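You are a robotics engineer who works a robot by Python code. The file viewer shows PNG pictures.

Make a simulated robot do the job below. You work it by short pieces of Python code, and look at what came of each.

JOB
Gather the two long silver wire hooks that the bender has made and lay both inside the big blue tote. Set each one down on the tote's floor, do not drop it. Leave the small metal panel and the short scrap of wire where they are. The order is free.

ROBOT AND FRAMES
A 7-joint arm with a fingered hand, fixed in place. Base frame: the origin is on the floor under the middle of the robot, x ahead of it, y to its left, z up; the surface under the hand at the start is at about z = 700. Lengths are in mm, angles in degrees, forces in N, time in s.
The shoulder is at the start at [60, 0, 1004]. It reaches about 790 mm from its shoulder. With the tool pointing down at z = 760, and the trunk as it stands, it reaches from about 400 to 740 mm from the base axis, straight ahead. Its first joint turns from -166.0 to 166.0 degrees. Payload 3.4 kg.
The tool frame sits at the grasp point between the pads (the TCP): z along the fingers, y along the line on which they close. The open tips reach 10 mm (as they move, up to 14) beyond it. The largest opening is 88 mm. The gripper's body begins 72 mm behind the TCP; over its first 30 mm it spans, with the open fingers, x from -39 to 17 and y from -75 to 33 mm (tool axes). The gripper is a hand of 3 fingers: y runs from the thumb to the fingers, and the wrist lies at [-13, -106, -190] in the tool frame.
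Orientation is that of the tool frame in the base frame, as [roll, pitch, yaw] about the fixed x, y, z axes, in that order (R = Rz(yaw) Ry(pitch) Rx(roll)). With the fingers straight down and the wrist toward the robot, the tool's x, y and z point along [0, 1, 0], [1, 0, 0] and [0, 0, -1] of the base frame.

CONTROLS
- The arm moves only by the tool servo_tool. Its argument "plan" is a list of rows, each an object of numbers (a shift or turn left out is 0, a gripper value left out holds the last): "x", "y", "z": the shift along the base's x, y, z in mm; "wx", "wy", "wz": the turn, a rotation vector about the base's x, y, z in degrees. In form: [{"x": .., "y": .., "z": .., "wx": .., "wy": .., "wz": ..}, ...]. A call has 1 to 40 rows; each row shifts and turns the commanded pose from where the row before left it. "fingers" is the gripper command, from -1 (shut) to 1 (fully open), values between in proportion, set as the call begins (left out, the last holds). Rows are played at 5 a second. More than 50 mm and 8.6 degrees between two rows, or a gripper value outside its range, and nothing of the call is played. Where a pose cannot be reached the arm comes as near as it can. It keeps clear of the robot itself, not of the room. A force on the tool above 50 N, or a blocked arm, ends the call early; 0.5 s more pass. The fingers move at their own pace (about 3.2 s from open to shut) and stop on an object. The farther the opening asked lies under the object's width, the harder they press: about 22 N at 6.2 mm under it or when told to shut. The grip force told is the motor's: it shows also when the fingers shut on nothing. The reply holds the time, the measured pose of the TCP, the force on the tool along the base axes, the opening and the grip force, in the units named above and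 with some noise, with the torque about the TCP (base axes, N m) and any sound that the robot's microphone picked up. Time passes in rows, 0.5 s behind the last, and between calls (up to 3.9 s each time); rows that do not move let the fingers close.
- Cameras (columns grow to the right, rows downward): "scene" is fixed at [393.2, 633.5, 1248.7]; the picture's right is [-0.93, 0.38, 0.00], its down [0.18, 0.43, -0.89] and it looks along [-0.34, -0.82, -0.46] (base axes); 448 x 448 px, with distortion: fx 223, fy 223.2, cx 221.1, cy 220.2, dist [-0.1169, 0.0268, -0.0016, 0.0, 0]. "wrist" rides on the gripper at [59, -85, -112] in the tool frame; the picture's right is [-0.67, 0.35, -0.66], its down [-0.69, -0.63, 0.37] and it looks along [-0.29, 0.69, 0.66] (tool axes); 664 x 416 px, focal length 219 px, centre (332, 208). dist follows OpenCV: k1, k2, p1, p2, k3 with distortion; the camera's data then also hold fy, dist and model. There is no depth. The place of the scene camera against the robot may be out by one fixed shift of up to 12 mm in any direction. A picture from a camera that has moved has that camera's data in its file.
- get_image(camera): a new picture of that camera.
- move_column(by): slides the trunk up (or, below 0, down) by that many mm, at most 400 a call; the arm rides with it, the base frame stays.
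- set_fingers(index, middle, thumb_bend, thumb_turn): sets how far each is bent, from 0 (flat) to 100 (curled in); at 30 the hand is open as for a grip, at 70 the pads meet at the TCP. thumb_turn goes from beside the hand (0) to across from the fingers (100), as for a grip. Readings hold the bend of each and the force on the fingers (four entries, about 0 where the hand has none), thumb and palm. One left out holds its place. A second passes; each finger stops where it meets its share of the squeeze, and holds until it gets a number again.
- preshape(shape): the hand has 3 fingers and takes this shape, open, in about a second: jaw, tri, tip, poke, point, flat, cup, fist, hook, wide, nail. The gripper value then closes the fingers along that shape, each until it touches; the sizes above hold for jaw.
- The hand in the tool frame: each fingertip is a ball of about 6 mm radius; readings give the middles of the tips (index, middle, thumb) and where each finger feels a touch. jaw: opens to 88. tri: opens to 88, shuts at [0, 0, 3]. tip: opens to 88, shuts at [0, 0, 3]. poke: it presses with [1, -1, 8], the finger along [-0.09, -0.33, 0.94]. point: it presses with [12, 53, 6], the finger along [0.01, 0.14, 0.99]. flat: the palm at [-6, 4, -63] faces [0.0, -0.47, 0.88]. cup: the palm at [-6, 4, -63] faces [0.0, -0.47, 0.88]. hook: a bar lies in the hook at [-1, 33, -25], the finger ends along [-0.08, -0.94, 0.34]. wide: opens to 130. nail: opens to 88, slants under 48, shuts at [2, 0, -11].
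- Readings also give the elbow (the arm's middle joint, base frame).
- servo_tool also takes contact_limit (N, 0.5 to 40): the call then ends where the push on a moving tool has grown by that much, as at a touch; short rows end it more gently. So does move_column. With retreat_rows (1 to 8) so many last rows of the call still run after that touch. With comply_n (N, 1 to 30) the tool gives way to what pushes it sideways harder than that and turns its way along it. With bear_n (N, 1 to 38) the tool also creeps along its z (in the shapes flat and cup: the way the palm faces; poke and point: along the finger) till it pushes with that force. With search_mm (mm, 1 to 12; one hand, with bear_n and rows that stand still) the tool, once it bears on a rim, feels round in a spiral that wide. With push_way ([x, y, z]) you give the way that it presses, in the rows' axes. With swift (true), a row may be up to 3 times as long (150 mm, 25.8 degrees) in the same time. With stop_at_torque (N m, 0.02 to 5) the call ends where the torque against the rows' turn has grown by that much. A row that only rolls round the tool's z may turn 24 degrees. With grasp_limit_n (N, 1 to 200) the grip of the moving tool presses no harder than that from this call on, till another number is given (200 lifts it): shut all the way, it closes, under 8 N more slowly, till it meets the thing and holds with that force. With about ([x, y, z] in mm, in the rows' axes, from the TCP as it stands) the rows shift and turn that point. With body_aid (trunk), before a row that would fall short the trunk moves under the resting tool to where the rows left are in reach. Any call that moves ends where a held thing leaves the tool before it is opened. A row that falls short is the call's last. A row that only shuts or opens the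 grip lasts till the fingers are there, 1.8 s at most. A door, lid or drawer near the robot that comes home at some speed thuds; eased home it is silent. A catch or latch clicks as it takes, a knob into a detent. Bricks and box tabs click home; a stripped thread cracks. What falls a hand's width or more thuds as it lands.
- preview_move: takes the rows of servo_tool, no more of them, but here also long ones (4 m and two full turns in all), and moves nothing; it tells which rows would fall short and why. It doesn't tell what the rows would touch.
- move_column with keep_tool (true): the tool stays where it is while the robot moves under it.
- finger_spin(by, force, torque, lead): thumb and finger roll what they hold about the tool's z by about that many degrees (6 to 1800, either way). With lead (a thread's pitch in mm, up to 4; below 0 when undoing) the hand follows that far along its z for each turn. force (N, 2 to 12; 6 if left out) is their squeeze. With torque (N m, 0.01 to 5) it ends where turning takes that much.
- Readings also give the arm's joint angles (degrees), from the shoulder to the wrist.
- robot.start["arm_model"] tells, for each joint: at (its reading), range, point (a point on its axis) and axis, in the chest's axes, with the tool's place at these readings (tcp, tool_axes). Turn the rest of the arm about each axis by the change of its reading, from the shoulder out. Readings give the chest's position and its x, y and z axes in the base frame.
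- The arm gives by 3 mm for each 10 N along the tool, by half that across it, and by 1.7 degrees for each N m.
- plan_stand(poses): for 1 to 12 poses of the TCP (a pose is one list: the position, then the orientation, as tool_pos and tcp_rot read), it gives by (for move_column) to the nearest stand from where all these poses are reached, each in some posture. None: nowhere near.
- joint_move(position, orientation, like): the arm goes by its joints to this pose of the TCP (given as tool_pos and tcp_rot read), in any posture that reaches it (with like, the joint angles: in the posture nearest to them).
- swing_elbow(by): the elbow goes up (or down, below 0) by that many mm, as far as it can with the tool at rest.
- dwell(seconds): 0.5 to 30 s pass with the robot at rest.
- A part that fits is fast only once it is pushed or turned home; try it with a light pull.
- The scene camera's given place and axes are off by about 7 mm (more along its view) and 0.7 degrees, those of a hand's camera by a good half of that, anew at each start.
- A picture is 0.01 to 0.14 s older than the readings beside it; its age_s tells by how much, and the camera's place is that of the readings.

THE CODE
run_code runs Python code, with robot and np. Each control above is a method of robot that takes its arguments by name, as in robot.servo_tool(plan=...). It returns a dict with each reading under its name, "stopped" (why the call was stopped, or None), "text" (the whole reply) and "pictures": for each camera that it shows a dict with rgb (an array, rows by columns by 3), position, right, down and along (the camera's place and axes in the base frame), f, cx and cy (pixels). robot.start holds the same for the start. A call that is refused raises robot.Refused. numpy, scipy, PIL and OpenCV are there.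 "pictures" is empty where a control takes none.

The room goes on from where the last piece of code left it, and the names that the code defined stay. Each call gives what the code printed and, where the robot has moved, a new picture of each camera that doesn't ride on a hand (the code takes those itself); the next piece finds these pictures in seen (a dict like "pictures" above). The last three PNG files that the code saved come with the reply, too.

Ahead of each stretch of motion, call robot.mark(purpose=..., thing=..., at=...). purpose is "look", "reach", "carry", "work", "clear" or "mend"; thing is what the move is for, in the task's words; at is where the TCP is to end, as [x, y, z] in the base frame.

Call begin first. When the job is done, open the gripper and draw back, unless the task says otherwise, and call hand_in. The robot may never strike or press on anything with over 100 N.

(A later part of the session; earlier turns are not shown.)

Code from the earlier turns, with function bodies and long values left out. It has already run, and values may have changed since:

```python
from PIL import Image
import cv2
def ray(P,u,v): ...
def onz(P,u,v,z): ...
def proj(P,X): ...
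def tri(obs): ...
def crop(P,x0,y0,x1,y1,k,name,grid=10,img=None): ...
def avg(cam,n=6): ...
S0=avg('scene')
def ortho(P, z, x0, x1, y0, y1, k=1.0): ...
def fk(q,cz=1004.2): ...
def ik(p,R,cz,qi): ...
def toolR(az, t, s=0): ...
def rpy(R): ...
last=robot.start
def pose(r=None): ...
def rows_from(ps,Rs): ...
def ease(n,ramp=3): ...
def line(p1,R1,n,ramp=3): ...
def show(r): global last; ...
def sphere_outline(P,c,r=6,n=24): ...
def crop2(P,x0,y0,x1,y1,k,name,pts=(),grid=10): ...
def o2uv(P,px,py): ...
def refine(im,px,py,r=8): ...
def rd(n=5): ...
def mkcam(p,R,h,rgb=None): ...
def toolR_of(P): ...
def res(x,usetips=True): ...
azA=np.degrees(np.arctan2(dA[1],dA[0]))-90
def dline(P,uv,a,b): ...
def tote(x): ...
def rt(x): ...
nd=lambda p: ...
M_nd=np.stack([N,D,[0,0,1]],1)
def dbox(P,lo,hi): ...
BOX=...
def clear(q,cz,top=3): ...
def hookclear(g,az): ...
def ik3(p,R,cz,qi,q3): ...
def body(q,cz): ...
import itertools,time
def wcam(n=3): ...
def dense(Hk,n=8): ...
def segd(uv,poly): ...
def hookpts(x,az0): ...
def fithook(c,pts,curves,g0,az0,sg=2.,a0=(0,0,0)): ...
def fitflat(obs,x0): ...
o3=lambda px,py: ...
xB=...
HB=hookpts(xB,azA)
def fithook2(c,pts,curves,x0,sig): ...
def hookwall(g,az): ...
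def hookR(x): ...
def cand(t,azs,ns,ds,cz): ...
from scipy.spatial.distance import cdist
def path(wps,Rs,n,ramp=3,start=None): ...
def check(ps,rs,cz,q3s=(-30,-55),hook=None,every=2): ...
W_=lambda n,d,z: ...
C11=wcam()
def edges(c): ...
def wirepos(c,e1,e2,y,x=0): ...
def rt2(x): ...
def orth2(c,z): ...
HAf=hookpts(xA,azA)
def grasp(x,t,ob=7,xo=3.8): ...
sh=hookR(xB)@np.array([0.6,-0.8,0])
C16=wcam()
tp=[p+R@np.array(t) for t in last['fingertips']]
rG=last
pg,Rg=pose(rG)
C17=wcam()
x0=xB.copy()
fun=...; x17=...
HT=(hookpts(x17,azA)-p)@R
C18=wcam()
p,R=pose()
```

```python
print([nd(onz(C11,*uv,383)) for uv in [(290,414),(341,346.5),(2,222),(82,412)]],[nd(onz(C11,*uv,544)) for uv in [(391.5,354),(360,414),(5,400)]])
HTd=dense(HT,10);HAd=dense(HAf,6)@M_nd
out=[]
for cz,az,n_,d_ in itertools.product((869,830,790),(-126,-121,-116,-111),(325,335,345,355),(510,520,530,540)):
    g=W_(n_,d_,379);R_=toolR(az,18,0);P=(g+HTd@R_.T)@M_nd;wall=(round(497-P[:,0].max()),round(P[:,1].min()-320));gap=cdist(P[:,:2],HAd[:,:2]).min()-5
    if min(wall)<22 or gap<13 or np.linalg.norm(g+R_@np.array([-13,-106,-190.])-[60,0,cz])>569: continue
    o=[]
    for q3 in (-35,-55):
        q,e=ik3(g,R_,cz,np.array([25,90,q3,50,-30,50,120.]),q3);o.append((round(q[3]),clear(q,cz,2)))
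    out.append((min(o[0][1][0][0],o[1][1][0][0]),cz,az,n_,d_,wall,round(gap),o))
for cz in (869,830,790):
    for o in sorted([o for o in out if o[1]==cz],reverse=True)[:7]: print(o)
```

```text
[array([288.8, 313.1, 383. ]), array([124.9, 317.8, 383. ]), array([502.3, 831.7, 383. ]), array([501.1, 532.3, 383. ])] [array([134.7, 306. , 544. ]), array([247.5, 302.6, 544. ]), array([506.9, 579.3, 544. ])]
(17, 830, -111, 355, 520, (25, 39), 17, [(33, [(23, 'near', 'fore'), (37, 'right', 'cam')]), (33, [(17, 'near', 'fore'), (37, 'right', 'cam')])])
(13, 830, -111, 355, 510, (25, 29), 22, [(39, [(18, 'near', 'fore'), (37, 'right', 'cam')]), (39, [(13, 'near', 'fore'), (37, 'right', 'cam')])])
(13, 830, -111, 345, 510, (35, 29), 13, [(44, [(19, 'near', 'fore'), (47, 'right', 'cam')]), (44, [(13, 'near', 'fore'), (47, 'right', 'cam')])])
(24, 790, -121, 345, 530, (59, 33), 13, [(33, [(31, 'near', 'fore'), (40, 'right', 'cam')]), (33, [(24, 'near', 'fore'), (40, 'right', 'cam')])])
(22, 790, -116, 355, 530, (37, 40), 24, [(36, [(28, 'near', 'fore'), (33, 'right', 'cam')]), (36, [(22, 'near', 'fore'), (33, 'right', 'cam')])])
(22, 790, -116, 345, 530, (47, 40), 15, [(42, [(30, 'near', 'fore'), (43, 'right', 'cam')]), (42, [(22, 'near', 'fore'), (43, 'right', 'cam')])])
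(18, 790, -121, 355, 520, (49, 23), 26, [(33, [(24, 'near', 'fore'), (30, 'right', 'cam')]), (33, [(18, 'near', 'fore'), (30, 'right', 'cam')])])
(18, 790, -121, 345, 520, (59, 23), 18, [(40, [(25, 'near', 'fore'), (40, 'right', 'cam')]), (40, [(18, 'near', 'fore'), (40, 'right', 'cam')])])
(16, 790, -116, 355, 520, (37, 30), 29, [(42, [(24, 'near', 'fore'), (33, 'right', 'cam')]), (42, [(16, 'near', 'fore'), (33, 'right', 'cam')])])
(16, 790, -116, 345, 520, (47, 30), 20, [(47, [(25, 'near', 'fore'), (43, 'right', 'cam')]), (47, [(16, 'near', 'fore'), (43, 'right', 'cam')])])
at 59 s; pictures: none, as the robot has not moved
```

```python
out=[]
for cz,az,n_,d_ in itertools.product((780,760),(-120,-116,-112),(348,356),(528,536,544)):
    g=W_(n_,d_,379);R_=toolR(az,17,3);P=(g+HTd@R_.T)@M_nd;wall=(round(499-P[:,0].max()),round(P[:,1].min()-320));gap=cdist(P[:,:2],HAd[:,:2]).min()-5
    if min(wall)<22 or gap<13 or np.linalg.norm(g+R_@np.array([-13,-106,-190.])-[60,0,cz])>569: continue
    o=[]
    for q3 in (-35,-55):
        q,e=ik3(g,R_,cz,np.array([25,90,q3,50,-30,50,120.]),q3);o.append((round(q[3]),clear(q,cz,3)))
    out.append((min(o[0][1][0][0],o[1][1][0][0]),cz,az,n_,d_,wall,round(gap),o))
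for o in sorted(out,reverse=True)[:10]: print(o)
p,R=pose();print(nd(p))
ps,rs=path([W_(60,615,772),W_(300,562,775),W_(345,545,700)],[toolR(-135,19),toolR(-125,18),toolR(-122,18)],24,4)
check(ps,rs,869,hook=HTd)
ps2,rs2=path([W_(348,540,520),W_(354,534,392)],[toolR(-119,17.5,2),toolR(-116,17,3)],9,2,start=(ps[-1]-[0,0,95],rs[-1]))
check(ps2,rs2,774,hook=HTd,every=1)
```

```text
(33, 780, -120, 348, 536, (55, 41), 14, [(34, [(41, 'estop', 'elbow'), (41, 'near', 'fore'), (42, 'right', 'cam')]), (34, [(33, 'near', 'fore'), (42, 'right', 'cam'), (53, 'estop', 'elbow')])])
(33, 760, -116, 356, 544, (38, 55), 18, [(37, [(37, 'right', 'cam'), (42, 'near', 'fore'), (43, 'estop', 'elbow')]), (37, [(33, 'near', 'fore'), (37, 'right', 'cam'), (58, 'estop', 'elbow')])])
(32, 780, -116, 356, 536, (38, 47), 22, [(36, [(37, 'right', 'cam'), (41, 'near', 'fore'), (45, 'estop', 'elbow')]), (36, [(32, 'near', 'fore'), (37, 'right', 'cam'), (58, 'estop', 'elbow')])])
(32, 780, -116, 348, 536, (46, 47), 15, [(40, [(42, 'near', 'fore'), (45, 'right', 'cam'), (49, 'estop', 'elbow')]), (40, [(32, 'near', 'fore'), (45, 'right', 'cam'), (64, 'estop', 'elbow')])])
(31, 760, -116, 348, 536, (46, 47), 15, [(46, [(42, 'near', 'fore'), (45, 'right', 'cam'), (56, 'estop', 'elbow')]), (46, [(31, 'near', 'fore'), (45, 'right', 'cam'), (74, 'estop', 'elbow')])])
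(31, 760, -120, 348, 536, (55, 41), 14, [(41, [(41, 'near', 'fore'), (42, 'right', 'cam'), (51, 'estop', 'elbow')]), (41, [(31, 'near', 'fore'), (42, 'right', 'cam'), (67, 'estop', 'elbow')])])
(30, 780, -116, 356, 528, (38, 39), 26, [(41, [(37, 'near', 'fore'), (37, 'right', 'cam'), (56, 'estop', 'elbow')]), (41, [(30, 'near', 'fore'), (37, 'right', 'cam'), (71, 'estop', 'elbow')])])
(30, 780, -116, 348, 528, (46, 39), 19, [(45, [(38, 'near', 'fore'), (45, 'right', 'cam'), (59, 'estop', 'elbow')]), (45, [(30, 'near', 'fore'), (45, 'right', 'cam'), (76, 'estop', 'elbow')])])
(30, 780, -120, 356, 528, (47, 33), 24, [(34, [(34, 'right', 'cam'), (37, 'near', 'fore'), (48, 'estop', 'elbow')]), (34, [(30, 'near', 'fore'), (34, 'right', 'cam'), (61, 'estop', 'elbow')])])
(30, 780, -120, 348, 528, (55, 33), 18, [(39, [(38, 'near', 'fore'), (42, 'right', 'cam'), (53, 'estop', 'elbow')]), (39, [(30, 'near', 'fore'), (42, 'right', 'cam'), (67, 'estop', 'elbow')])])
[-182.8  655.7  758.2]
0 [-182.8  655.7  758.2] [(44, 0, (69, 'conv', 'hand')), (44, 0, (69, 'conv', 'hand')), (32, 'conv')]
2 [-165.6  653.2  759.5] [(48, 0, (71, 'conv', 'hand')), (48, 0, (71, 'conv', 'hand')), (34, 'conv')]
4 [-125.4  647.2  762.6] [(57, 0, (74, 'conv', 'hand')), (57, 0, (74, 'conv', 'hand')), (39, 'conv')]
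6 [-68.  638.  766.5] [(65, 0, (78, 'conv', 'hand')), (65, 0, (78, 'conv', 'hand')), (45, 'conv')]
8 [-10.8 628.2 769.6] [(71, 0, (81, 'conv', 'hand')), (71, 0, (81, 'conv', 'hand')), (50, 'conv')]
10 [ 46.3 617.6 771.7] [(74, 0, (84, 'conv', 'hand')), (74, 0, (84, 'conv', 'hand')), (53, 'conv')]
12 [105.4 606.2 772.9] [(75, 0, (85, 'conv', 'hand')), (75, 0, (85, 'conv', 'hand')), (47, 'plate2')]
14 [168.6 593.7 773.8] [(73, 0, (86, 'conv', 'hand')), (73, 0, (86, 'conv', 'hand')), (37, 'plate2')]
16 [229.3 580.7 774.6] [(68, 0, (87, 'conv', 'hand')), (68, 0, (87, 'conv', 'hand')), (54, 'plate2')]
18 [280.9 567.8 775. ] [(63, 0, (95, 'conv', 'hand')), (63, 0, (95, 'conv', 'hand')), (60, 'conv')]
20 [318.2 555.8 761.6] [(60, 0, (102, 'conv', 'hand')), (60, 0, (102, 'conv', 'hand')), (53, 'conv')]
22 [338.  548.2 719.6] [(60, 0, (90, 'conv', 'hand')), (60, 0, (90, 'conv', 'hand')), (40, 'conv')]
24 [345. 545. 700.] [(60, 0, (88, 'conv', 'hand')), (60, 0, (88, 'conv', 'hand')), (45, 'conv')]
0 [345. 545. 605.] [(60, 0, (83, 'conv', 'hand')), (60, 0, (83, 'conv', 'hand')), (45, 'conv')]
1 [345.3 544.4 594.9] [(60, 0, (83, 'conv', 'hand')), (60, 0, (83, 'conv', 'hand')), (45, 'conv')]
2 [346.  543.1 574.6] [(61, 0, (83, 'conv', 'hand')), (61, 0, (83, 'conv', 'hand')), (46, 'conv')]
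3 [347.1 541.4 544.1] [(61, 0, (84, 'conv', 'hand')), (61, 0, (84, 'conv', 'hand')), (44, 'near')]
4 [348.2 539.7 513.7] [(60, 0, (89, 'conv', 'hand')), (60, 0, (89, 'conv', 'hand')), (43, 'near')]
5 [349.5 538.1 483.3] [(58, 0, (73, 'right', 'cam')), (58, 0, (73, 'right', 'cam')), (43, 'near')]
6 [350.9 536.6 452.9] [(55, 0, (53, 'right', 'cam')), (55, 0, (53, 'right', 'cam')), (41, 'right')]
7 [352.4 535.3 422.4] [(51, 0, (41, 'right', 'cam')), (51, 0, (41, 'right', 'cam')), (38, 'right')]
8 [353.5 534.4 402.1] [(47, 0, (39, 'right', 'cam')), (47, 0, (39, 'right', 'cam')), (36, 'right')]
9 [354. 534. 392.] [(44, 0, (39, 'right', 'cam')), (44, 0, (39, 'right', 'cam')), (35, 'right')]
at 59 s; pictures: none, as the robot has not moved
```

```python
gPB=W_(354,534,379)
robot.mark(purpose='carry',thing='second long silver wire hook',at=[float(v) for v in gPB])
ps,rs=path([W_(60,615,772),W_(285,566,775),W_(343,546,695),W_(348,540,600),W_(354,534,490)],[toolR(-135,19),toolR(-125,18),toolR(-122,18),toolR(-119,17.5,2),toolR(-116,17,3)],30,4)
q={k:np.array(last['joint angles']) for k in (-30,-55)};mc=[]
for p_,R_ in zip(ps,rs):
    for k in q:
        q[k],e=ik3(p_,R_,869,q[k],k);mc.append(clear(q[k],869,1)[0])
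    P=(p_+HTd@R_.T)@M_nd;mc.append(min((round(dbox(P,*b).min()),k,'hook') for k,b in BOX.items()))
print(sorted(mc)[:3])
plan=rows_from(ps,rs);pv=robot.preview_move(plan=plan+[{'z':-18}])['text'];print(pv)
if 'every row is in reach' in pv and min(mc)[0]>25:
    show(robot.servo_tool(plan=plan))
    cl=clear(np.array(last['joint angles']),last['chest position'][2]-112);print(cl)
    if not last['stopped'] and cl[0][0]>20:
        show(robot.move_column(by=-97))
C19=wcam();p,R=pose();print(clear(np.array(last['joint angles']),last['chest position'][2]))
crop2(C19,0,0,664,416,2,'w2.png',np.vstack([proj(C19,dense(p+HT@R.T,15)),proj(C19,dense(HAf,15))]),50)
S19=avg('scene',3);crop2(S19,40,180,270,350,6,'s.png',(),20)
```

```text
[(32, 'conv', 'hook'), (33, 'conv', 'hook'), (34, 'conv', 'hook')]
every row is in reach
fingertips at the last pose, as now bent (base frame): [[542.0, -342.0, 481.0], [537.0, -310.0, 516.0], [565.0, -295.0, 484.0]]
{'stopped': None, 't': 65.2, 'tool_pos': [555.4, -318.6, 491.2], 'tcp_rot': [-176.9, -17.3, -26.7], 'ft_force': [0.3, 0.8, -1.6], 'ft_torque': [0.0, -0.01, 0.01], 'width': 40.2, 'grip_force': 8.0, 'shape': 'nail', 'bend': [60.0, 100.0, 40.0, 100.0], 'finger forces': [7.0, 0.0, 0.0, 0.0, 6.9, 0.0], 'fingertips': [[0.4, 26.2, -11.6], [-6.5, -1.9, -48.5], [1.5, -25.5, -11.2]], 'touch': [[-1.3, 23.5, -5.9], None, [-1.3, -21.7, -4.1]], 'joint angles': [3.1, 94.5, -48.1, 46.2, 16.1, 41.2, 110.1], 'elbow': [315.5, -41.1, 827.9], "joints allow a turn about the tool's z of": [10.0, -150.0], 'trunk travel left (down, up)': [-343.0, 247.0], 'chest position': [0.6, 0.5, 869.5]}
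[(33, 'near', 'fore'), (39, 'right', 'cam'), (72, 'estop', 'elbow')]
{'stopped': None, 't': 67.0, 'tool_pos': [555.4, -318.3, 393.9], 'tcp_rot': [-176.9, -17.3, -26.7], 'ft_force': [-0.7, -0.2, -1.6], 'ft_torque': [-0.02, 0.0, 0.0], 'width': 40.2, 'grip_force': 7.5, 'shape': 'nail', 'bend': [60.0, 100.0, 40.0, 100.0], 'finger forces': [7.0, 0.0, 0.0, 0.1, 7.0, 0.0], 'fingertips': [[0.4, 26.2, -11.6], [-6.5, -1.9, -48.5], [1.5, -25.5, -11.2]], 'touch': [[-2.8, 23.5, -5.8], None, [-2.1, -21.8, -4.0]], 'joint angles': [2.5, 94.7, -49.7, 46.7, 18.4, 41.2, 109.0], 'elbow': [315.9, -35.0, 730.4], 'trunk travel left (down, up)': [-246.0, 344.0], 'chest position': [1.1, -0.5, 771.7]}
[(39, 'right', 'cam'), (45, 'near', 'fore'), (76, 'estop', 'elbow')]
at 67 s; pictures: scene, w2.png, s.png
```

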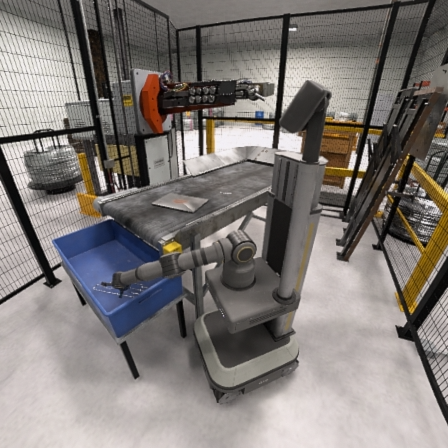

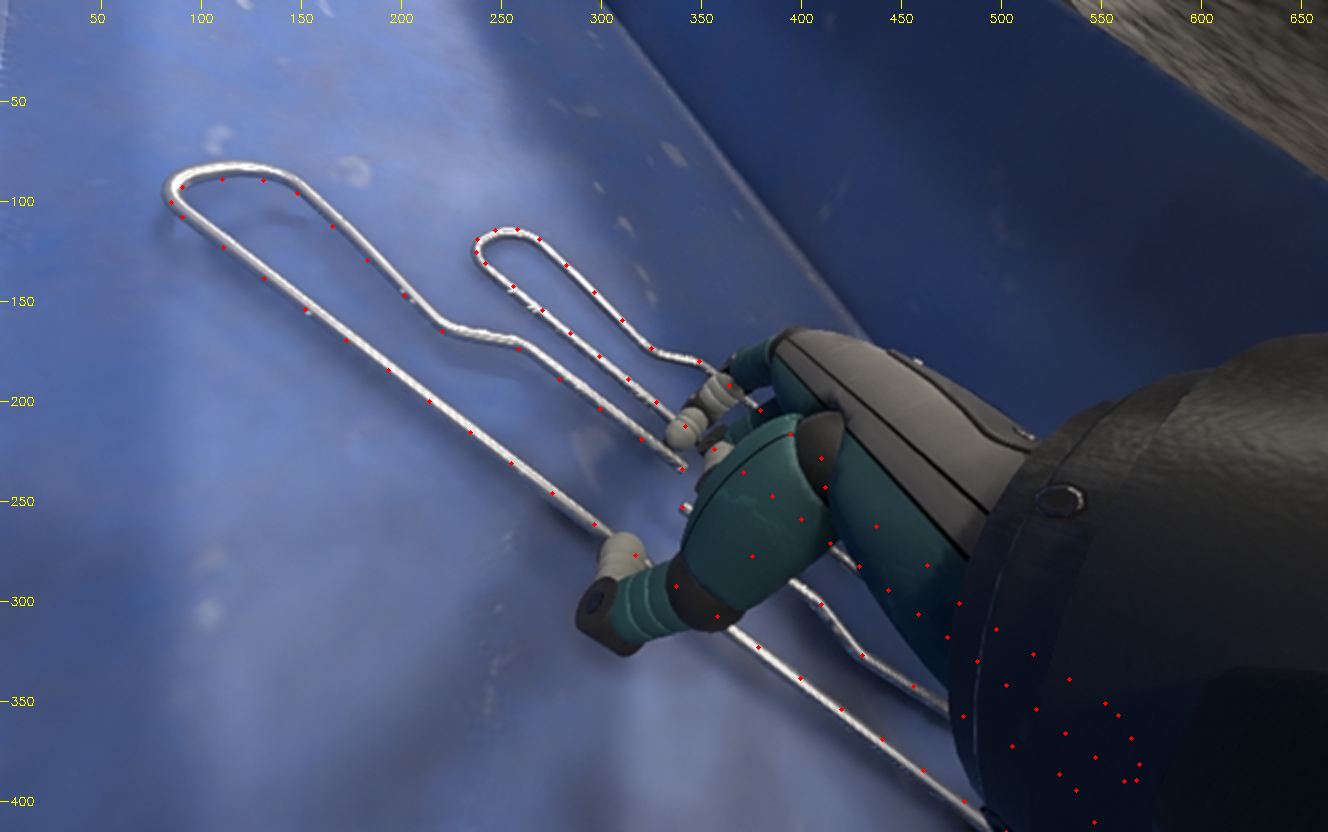

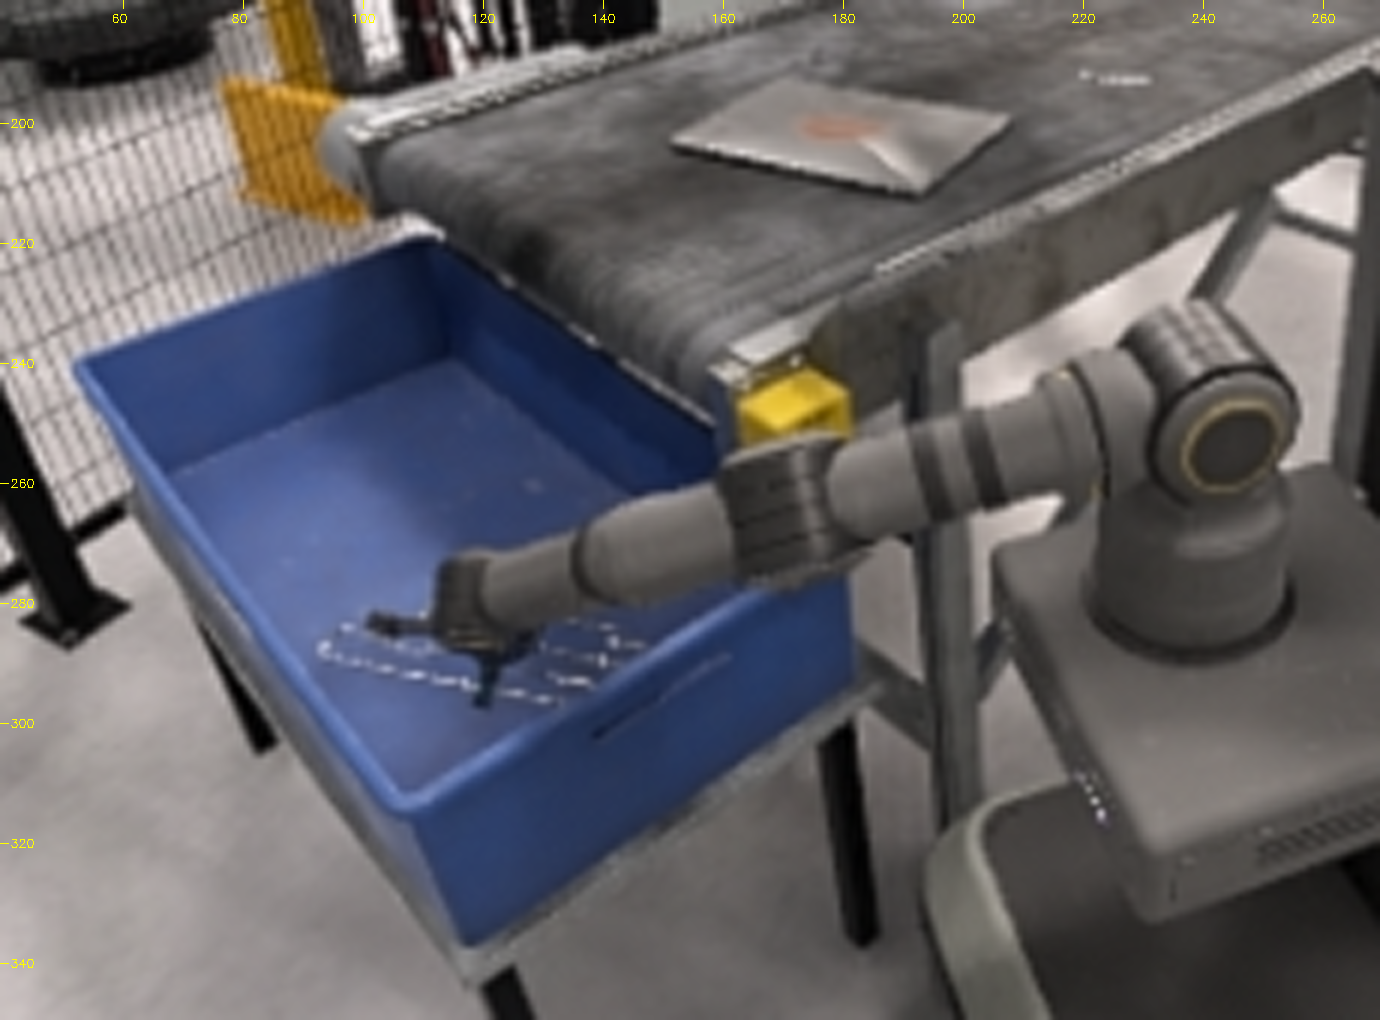

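```python
w=R[:,0]*(-2.0/3)
rows=[dict(z=-3,wx=float(w[0]),wy=float(w[1]),wz=float(w[2]))]*3+[{'z':-1.6}]*6
show(robot.servo_tool(plan=rows,contact_limit=3))
C20=wcam();p,R=pose();print(clear(np.array(last['joint angles']),last['chest position'][2]));HBt=p+HT@R.T;print(HBt[:,2])
crop2(C20,0,0,664,416,2,'w2.png',(),50)
```

```text
{'stopped': "stopped in row 7: the force on the tool changed by as much as was asked; the commanded pose now lies on the row's line, as far along as the tool got", 't': 68.8, 'tool_pos': [555.9, -318.4, 383.8], 'tcp_rot': [-179.1, -17.2, -26.5], 'ft_force': [1.3, 0.5, -0.7], 'ft_torque': [-0.01, 0.01, 0.0], 'width': 39.8, 'grip_force': 7.8, 'shape': 'nail', 'bend': [59.0, 100.0, 40.0, 100.0], 'finger forces': [6.6, 0.0, 0.0, 0.0, 6.3, 0.0], 'fingertips': [[0.6, 25.4, -10.5], [-6.5, -1.9, -48.5], [1.5, -25.5, -11.2]], 'touch': [[-1.5, 24.0, -4.9], None, [-1.5, -21.5, -4.5]], 'joint angles': [3.1, 98.4, -51.6, 41.9, 17.4, 43.6, 112.6], 'elbow': [312.3, -41.3, 712.1], "joints allow a turn about the tool's z of": [10.0, -160.0], 'trunk travel left (down, up)': [-244.0, 346.0], 'chest position': [1.0, -0.5, 771.7], 'stopped in row 7': "the force on the tool changed by as much as was asked; the commanded pose now lies on the row's line, as far along as the tool got"}
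[(32, 'near', 'fore'), (35, 'right', 'cam'), (71, 'estop', 'elbow')]
[387.3 388.1 388.6 389.6 389.8 390.  390.3 390.4 390.4 385.3 385.1 384.9
 384.6 384.4 384.4 385.8 385.8 386.9]
at 69 s; pictures: scene, w2.png
```

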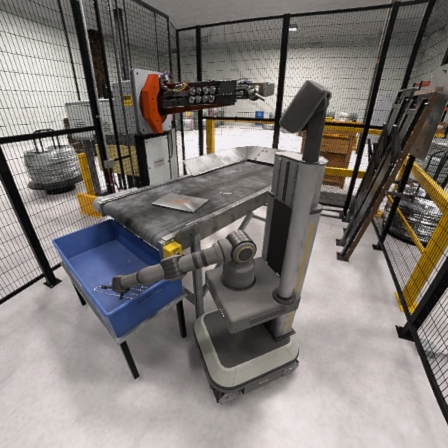

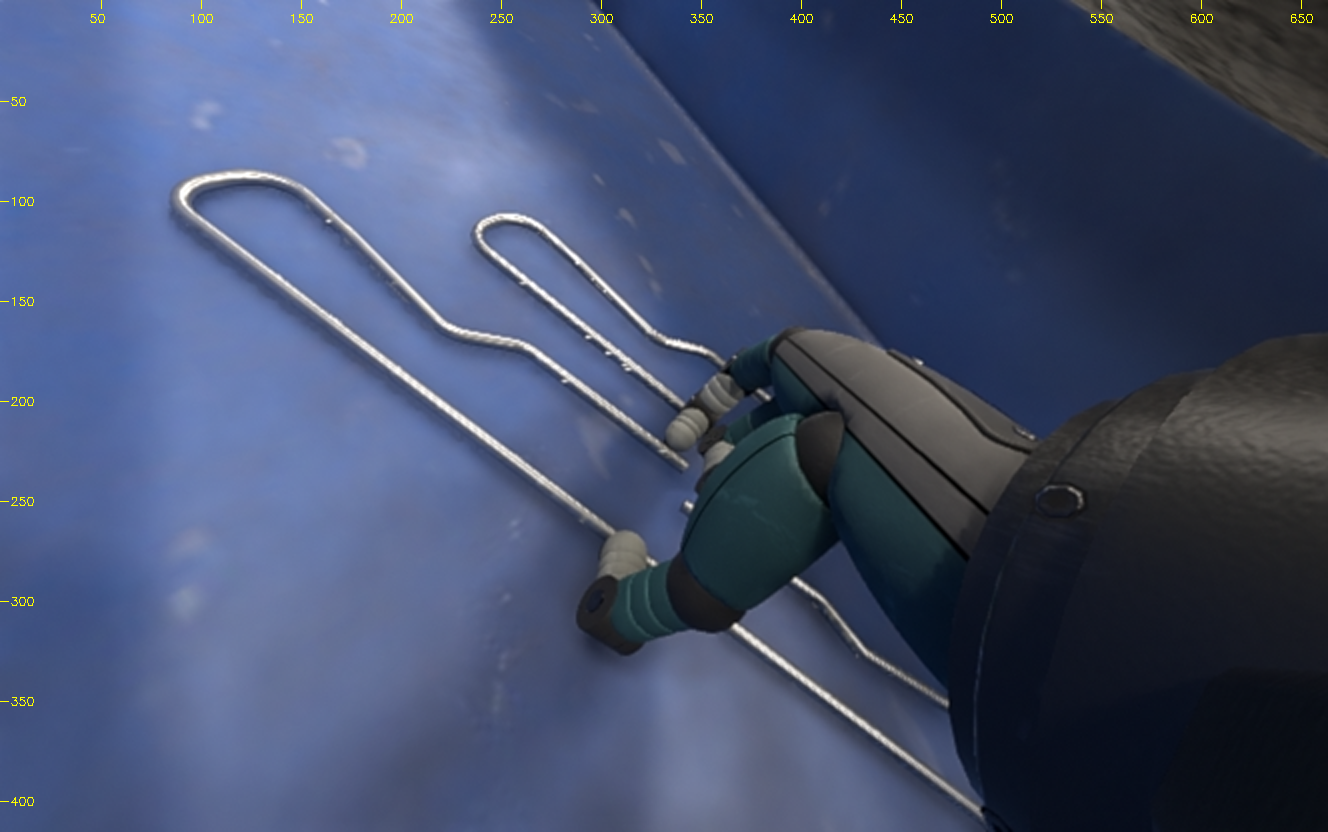

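```python
show(robot.servo_tool(plan=[{'z':-0.8},{},{}]))
if last['mean force'][2]>-0.5 or last['ft_force'][2]>0.5:
    pE=W_(345,500,700)
    robot.mark(purpose='clear',thing='second long silver wire hook',at=[float(v) for v in pE])
    show(robot.servo_tool(plan=[{'z':0.2},{'z':0.3},{'z':0.8},{'z':1.5},{'z':4},{'z':10},{'z':16}],fingers=0.16))
    if sum(last['finger forces'])<1.5:
        p,R=pose();ps,rs=path([W_(352,530,520),pE],[R,R],9,2);check(ps,rs,772)
        plan=rows_from(ps,rs);pv=robot.preview_move(plan=plan)['text'];print(pv)
        if 'every row is in reach' in pv: show(robot.servo_tool(plan=plan,fingers=1))
C21=wcam();crop2(C21,0,0,664,416,2,'w2.png',(),50)
S21=avg('scene',4)
a=cv2.resize(S0['rgb'][170:345,40:240],None,fx=4,fy=4,interpolation=cv2.INTER_CUBIC);b=cv2.resize(S21['rgb'][170:345,40:240],None,fx=4,fy=4,interpolation=cv2.INTER_CUBIC)
Image.fromarray(np.hstack([a,b])).save('s.png')
```

```text
{'stopped': None, 't': 69.5, 'tool_pos': [556.0, -318.4, 383.7], 'tcp_rot': [-179.1, -17.2, -26.5], 'ft_force': [0.3, -0.7, 1.0], 'mean force': [-0.19, -0.2, -0.09], 'ft_torque': [-0.04, -0.03, 0.0], 'width': 39.8, 'grip_force': 8.0, 'shape': 'nail', 'bend': [59.0, 100.0, 40.0, 100.0], 'finger forces': [7.1, 0.1, 0.0, 0.1, 6.4, 0.0], 'fingertips': [[0.6, 25.4, -10.5], [-6.5, -1.9, -48.5], [1.5, -25.5, -11.2]], 'touch': [[-2.6, 23.8, -5.7], None, [-2.2, -22.1, -5.5]], 'joint angles': [3.1, 98.5, -51.6, 41.8, 17.3, 43.6, 112.7], 'elbow': [314.7, -40.6, 712.4], "joints allow a turn about the tool's z of": [10.0, -150.0], 'trunk travel left (down, up)': [-244.0, 346.0], 'chest position': [1.0, -0.4, 771.8]}
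{'stopped': None, 't': 72.9, 'tool_pos': [555.5, -318.1, 416.6], 'tcp_rot': [-179.0, -17.2, -26.5], 'ft_force': [-0.6, 0.4, 0.3], 'ft_torque': [0.03, -0.03, 0.02], 'width': 50.2, 'grip_force': 0.2, 'shape': 'nail', 'bend': [53.0, 93.0, 38.0, 100.0], 'finger forces': [0.0, 0.0, 0.0, 0.1, 0.0, 0.0], 'fingertips': [[-0.5, 30.6, -9.4], [-6.9, -3.1, -40.4], [0.7, -31.4, -9.0]], 'joint angles': [0.1, 92.0, -50.9, 50.2, 17.4, 42.2, 109.1], 'elbow': [319.8, -26.7, 741.2], "joints allow a turn about the tool's z of": [10.0, -160.0], 'trunk travel left (down, up)': [-244.0, 346.0], 'chest position': [1.0, -0.4, 771.8]}
0 [354.1 533.3 416.6] [(50, 0, (35, 'right', 'cam')), (50, 0, (35, 'right', 'cam'))]
2 [353.6 532.6 457.6] [(57, 0, (50, 'right', 'cam')), (57, 0, (50, 'right', 'cam'))]
4 [351.4 528.8 539. ] [(67, 0, (89, 'conv', 'hand')), (67, 0, (89, 'conv', 'hand'))]
6 [348.6 517.9 619.8] [(72, 0, (86, 'conv', 'hand')), (72, 0, (86, 'conv', 'hand'))]
8 [345.7 503.3 686.7] [(74, 0, (85, 'conv', 'hand')), (74, 0, (85, 'conv', 'hand'))]
9 [345. 500. 700.] [(74, 0, (88, 'conv', 'hand')), (74, 0, (88, 'conv', 'hand'))]
every row is in reach
fingertips at the last pose, as now bent (base frame): [[516.0, -320.0, 707.0], [516.0, -283.0, 735.0], [544.0, -263.0, 708.0]]
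{'stopped': None, 't': 75.3, 'tool_pos': [532.8, -293.5, 698.7], 'tcp_rot': [-179.1, -17.2, -26.5], 'ft_force': [-1.0, -0.5, -0.2], 'ft_torque': [0.01, -0.03, 0.01], 'width': 84.1, 'grip_force': 0.2, 'shape': 'nail', 'bend': [31.0, 93.0, 7.0, 98.0], 'finger forces': [0.0, 0.0, 0.1, 0.0, 0.1, 0.1], 'fingertips': [[-0.8, 47.8, 1.8], [-6.9, -3.1, -40.4], [0.2, -50.1, 0.9]], 'joint angles': [-14.8, 52.4, -60.7, 73.8, 9.0, 56.4, 92.6], 'elbow': [276.9, 27.2, 915.9], "joints allow a turn about the tool's z of": [40.0, -70.0], 'trunk travel left (down, up)': [-244.0, 346.0], 'chest position': [0.9, -0.3, 771.8]}
at 75 s; pictures: scene, w2.png, s.png
```

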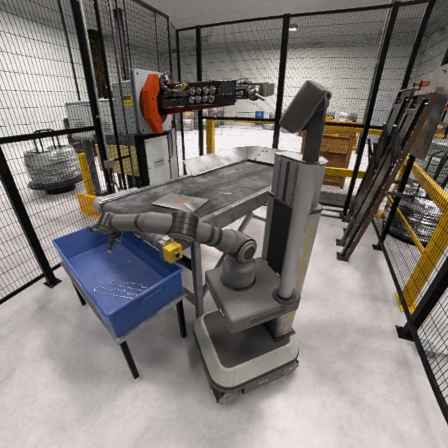

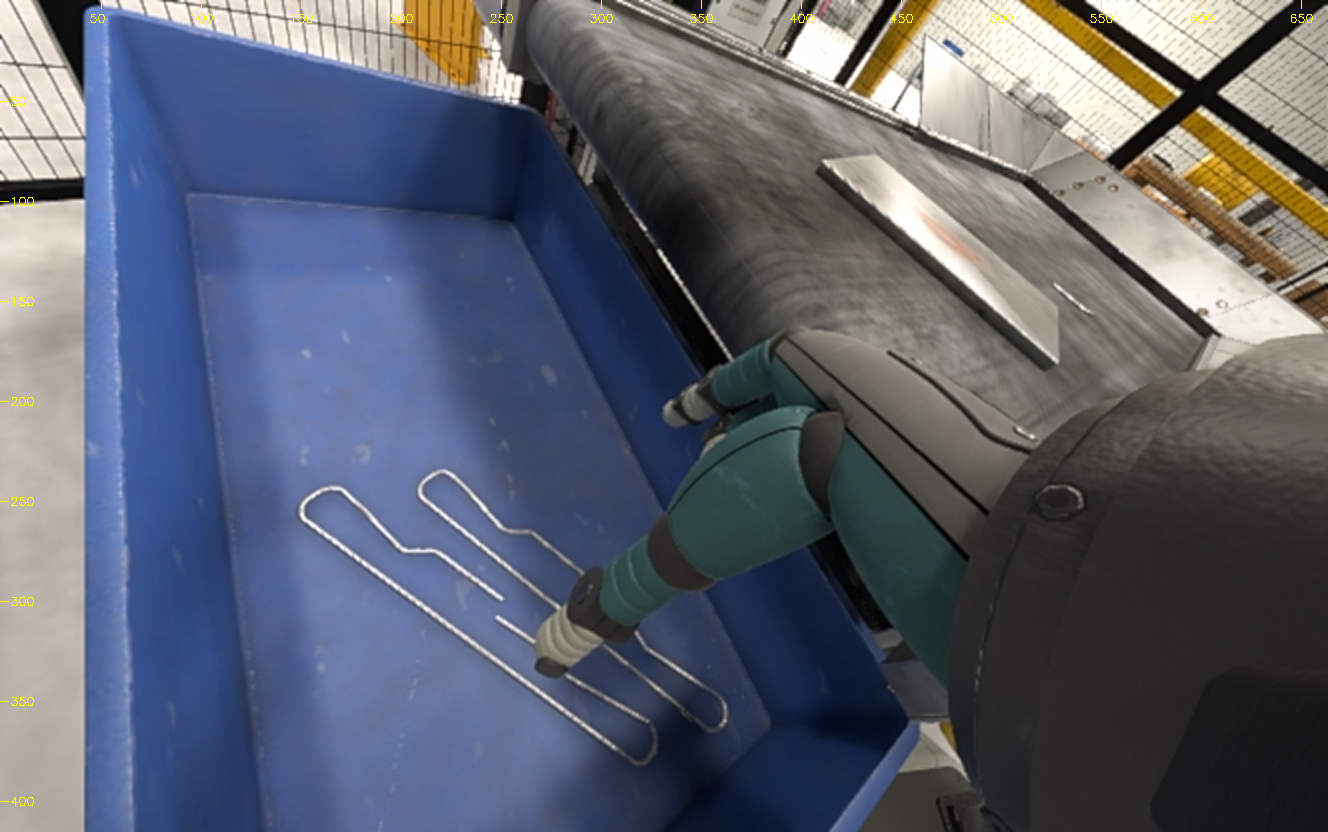

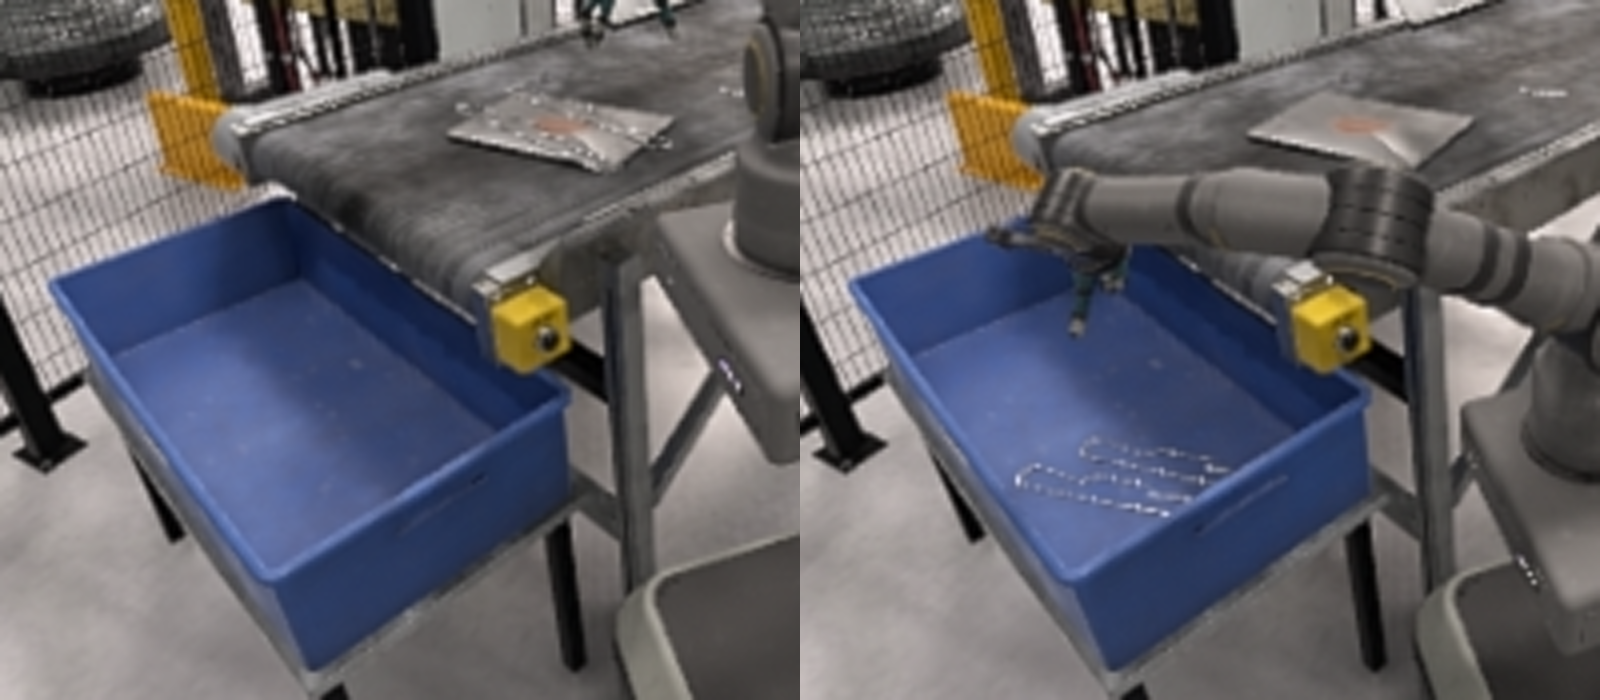

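Request:
hand_in()

```text
Handed in.
```

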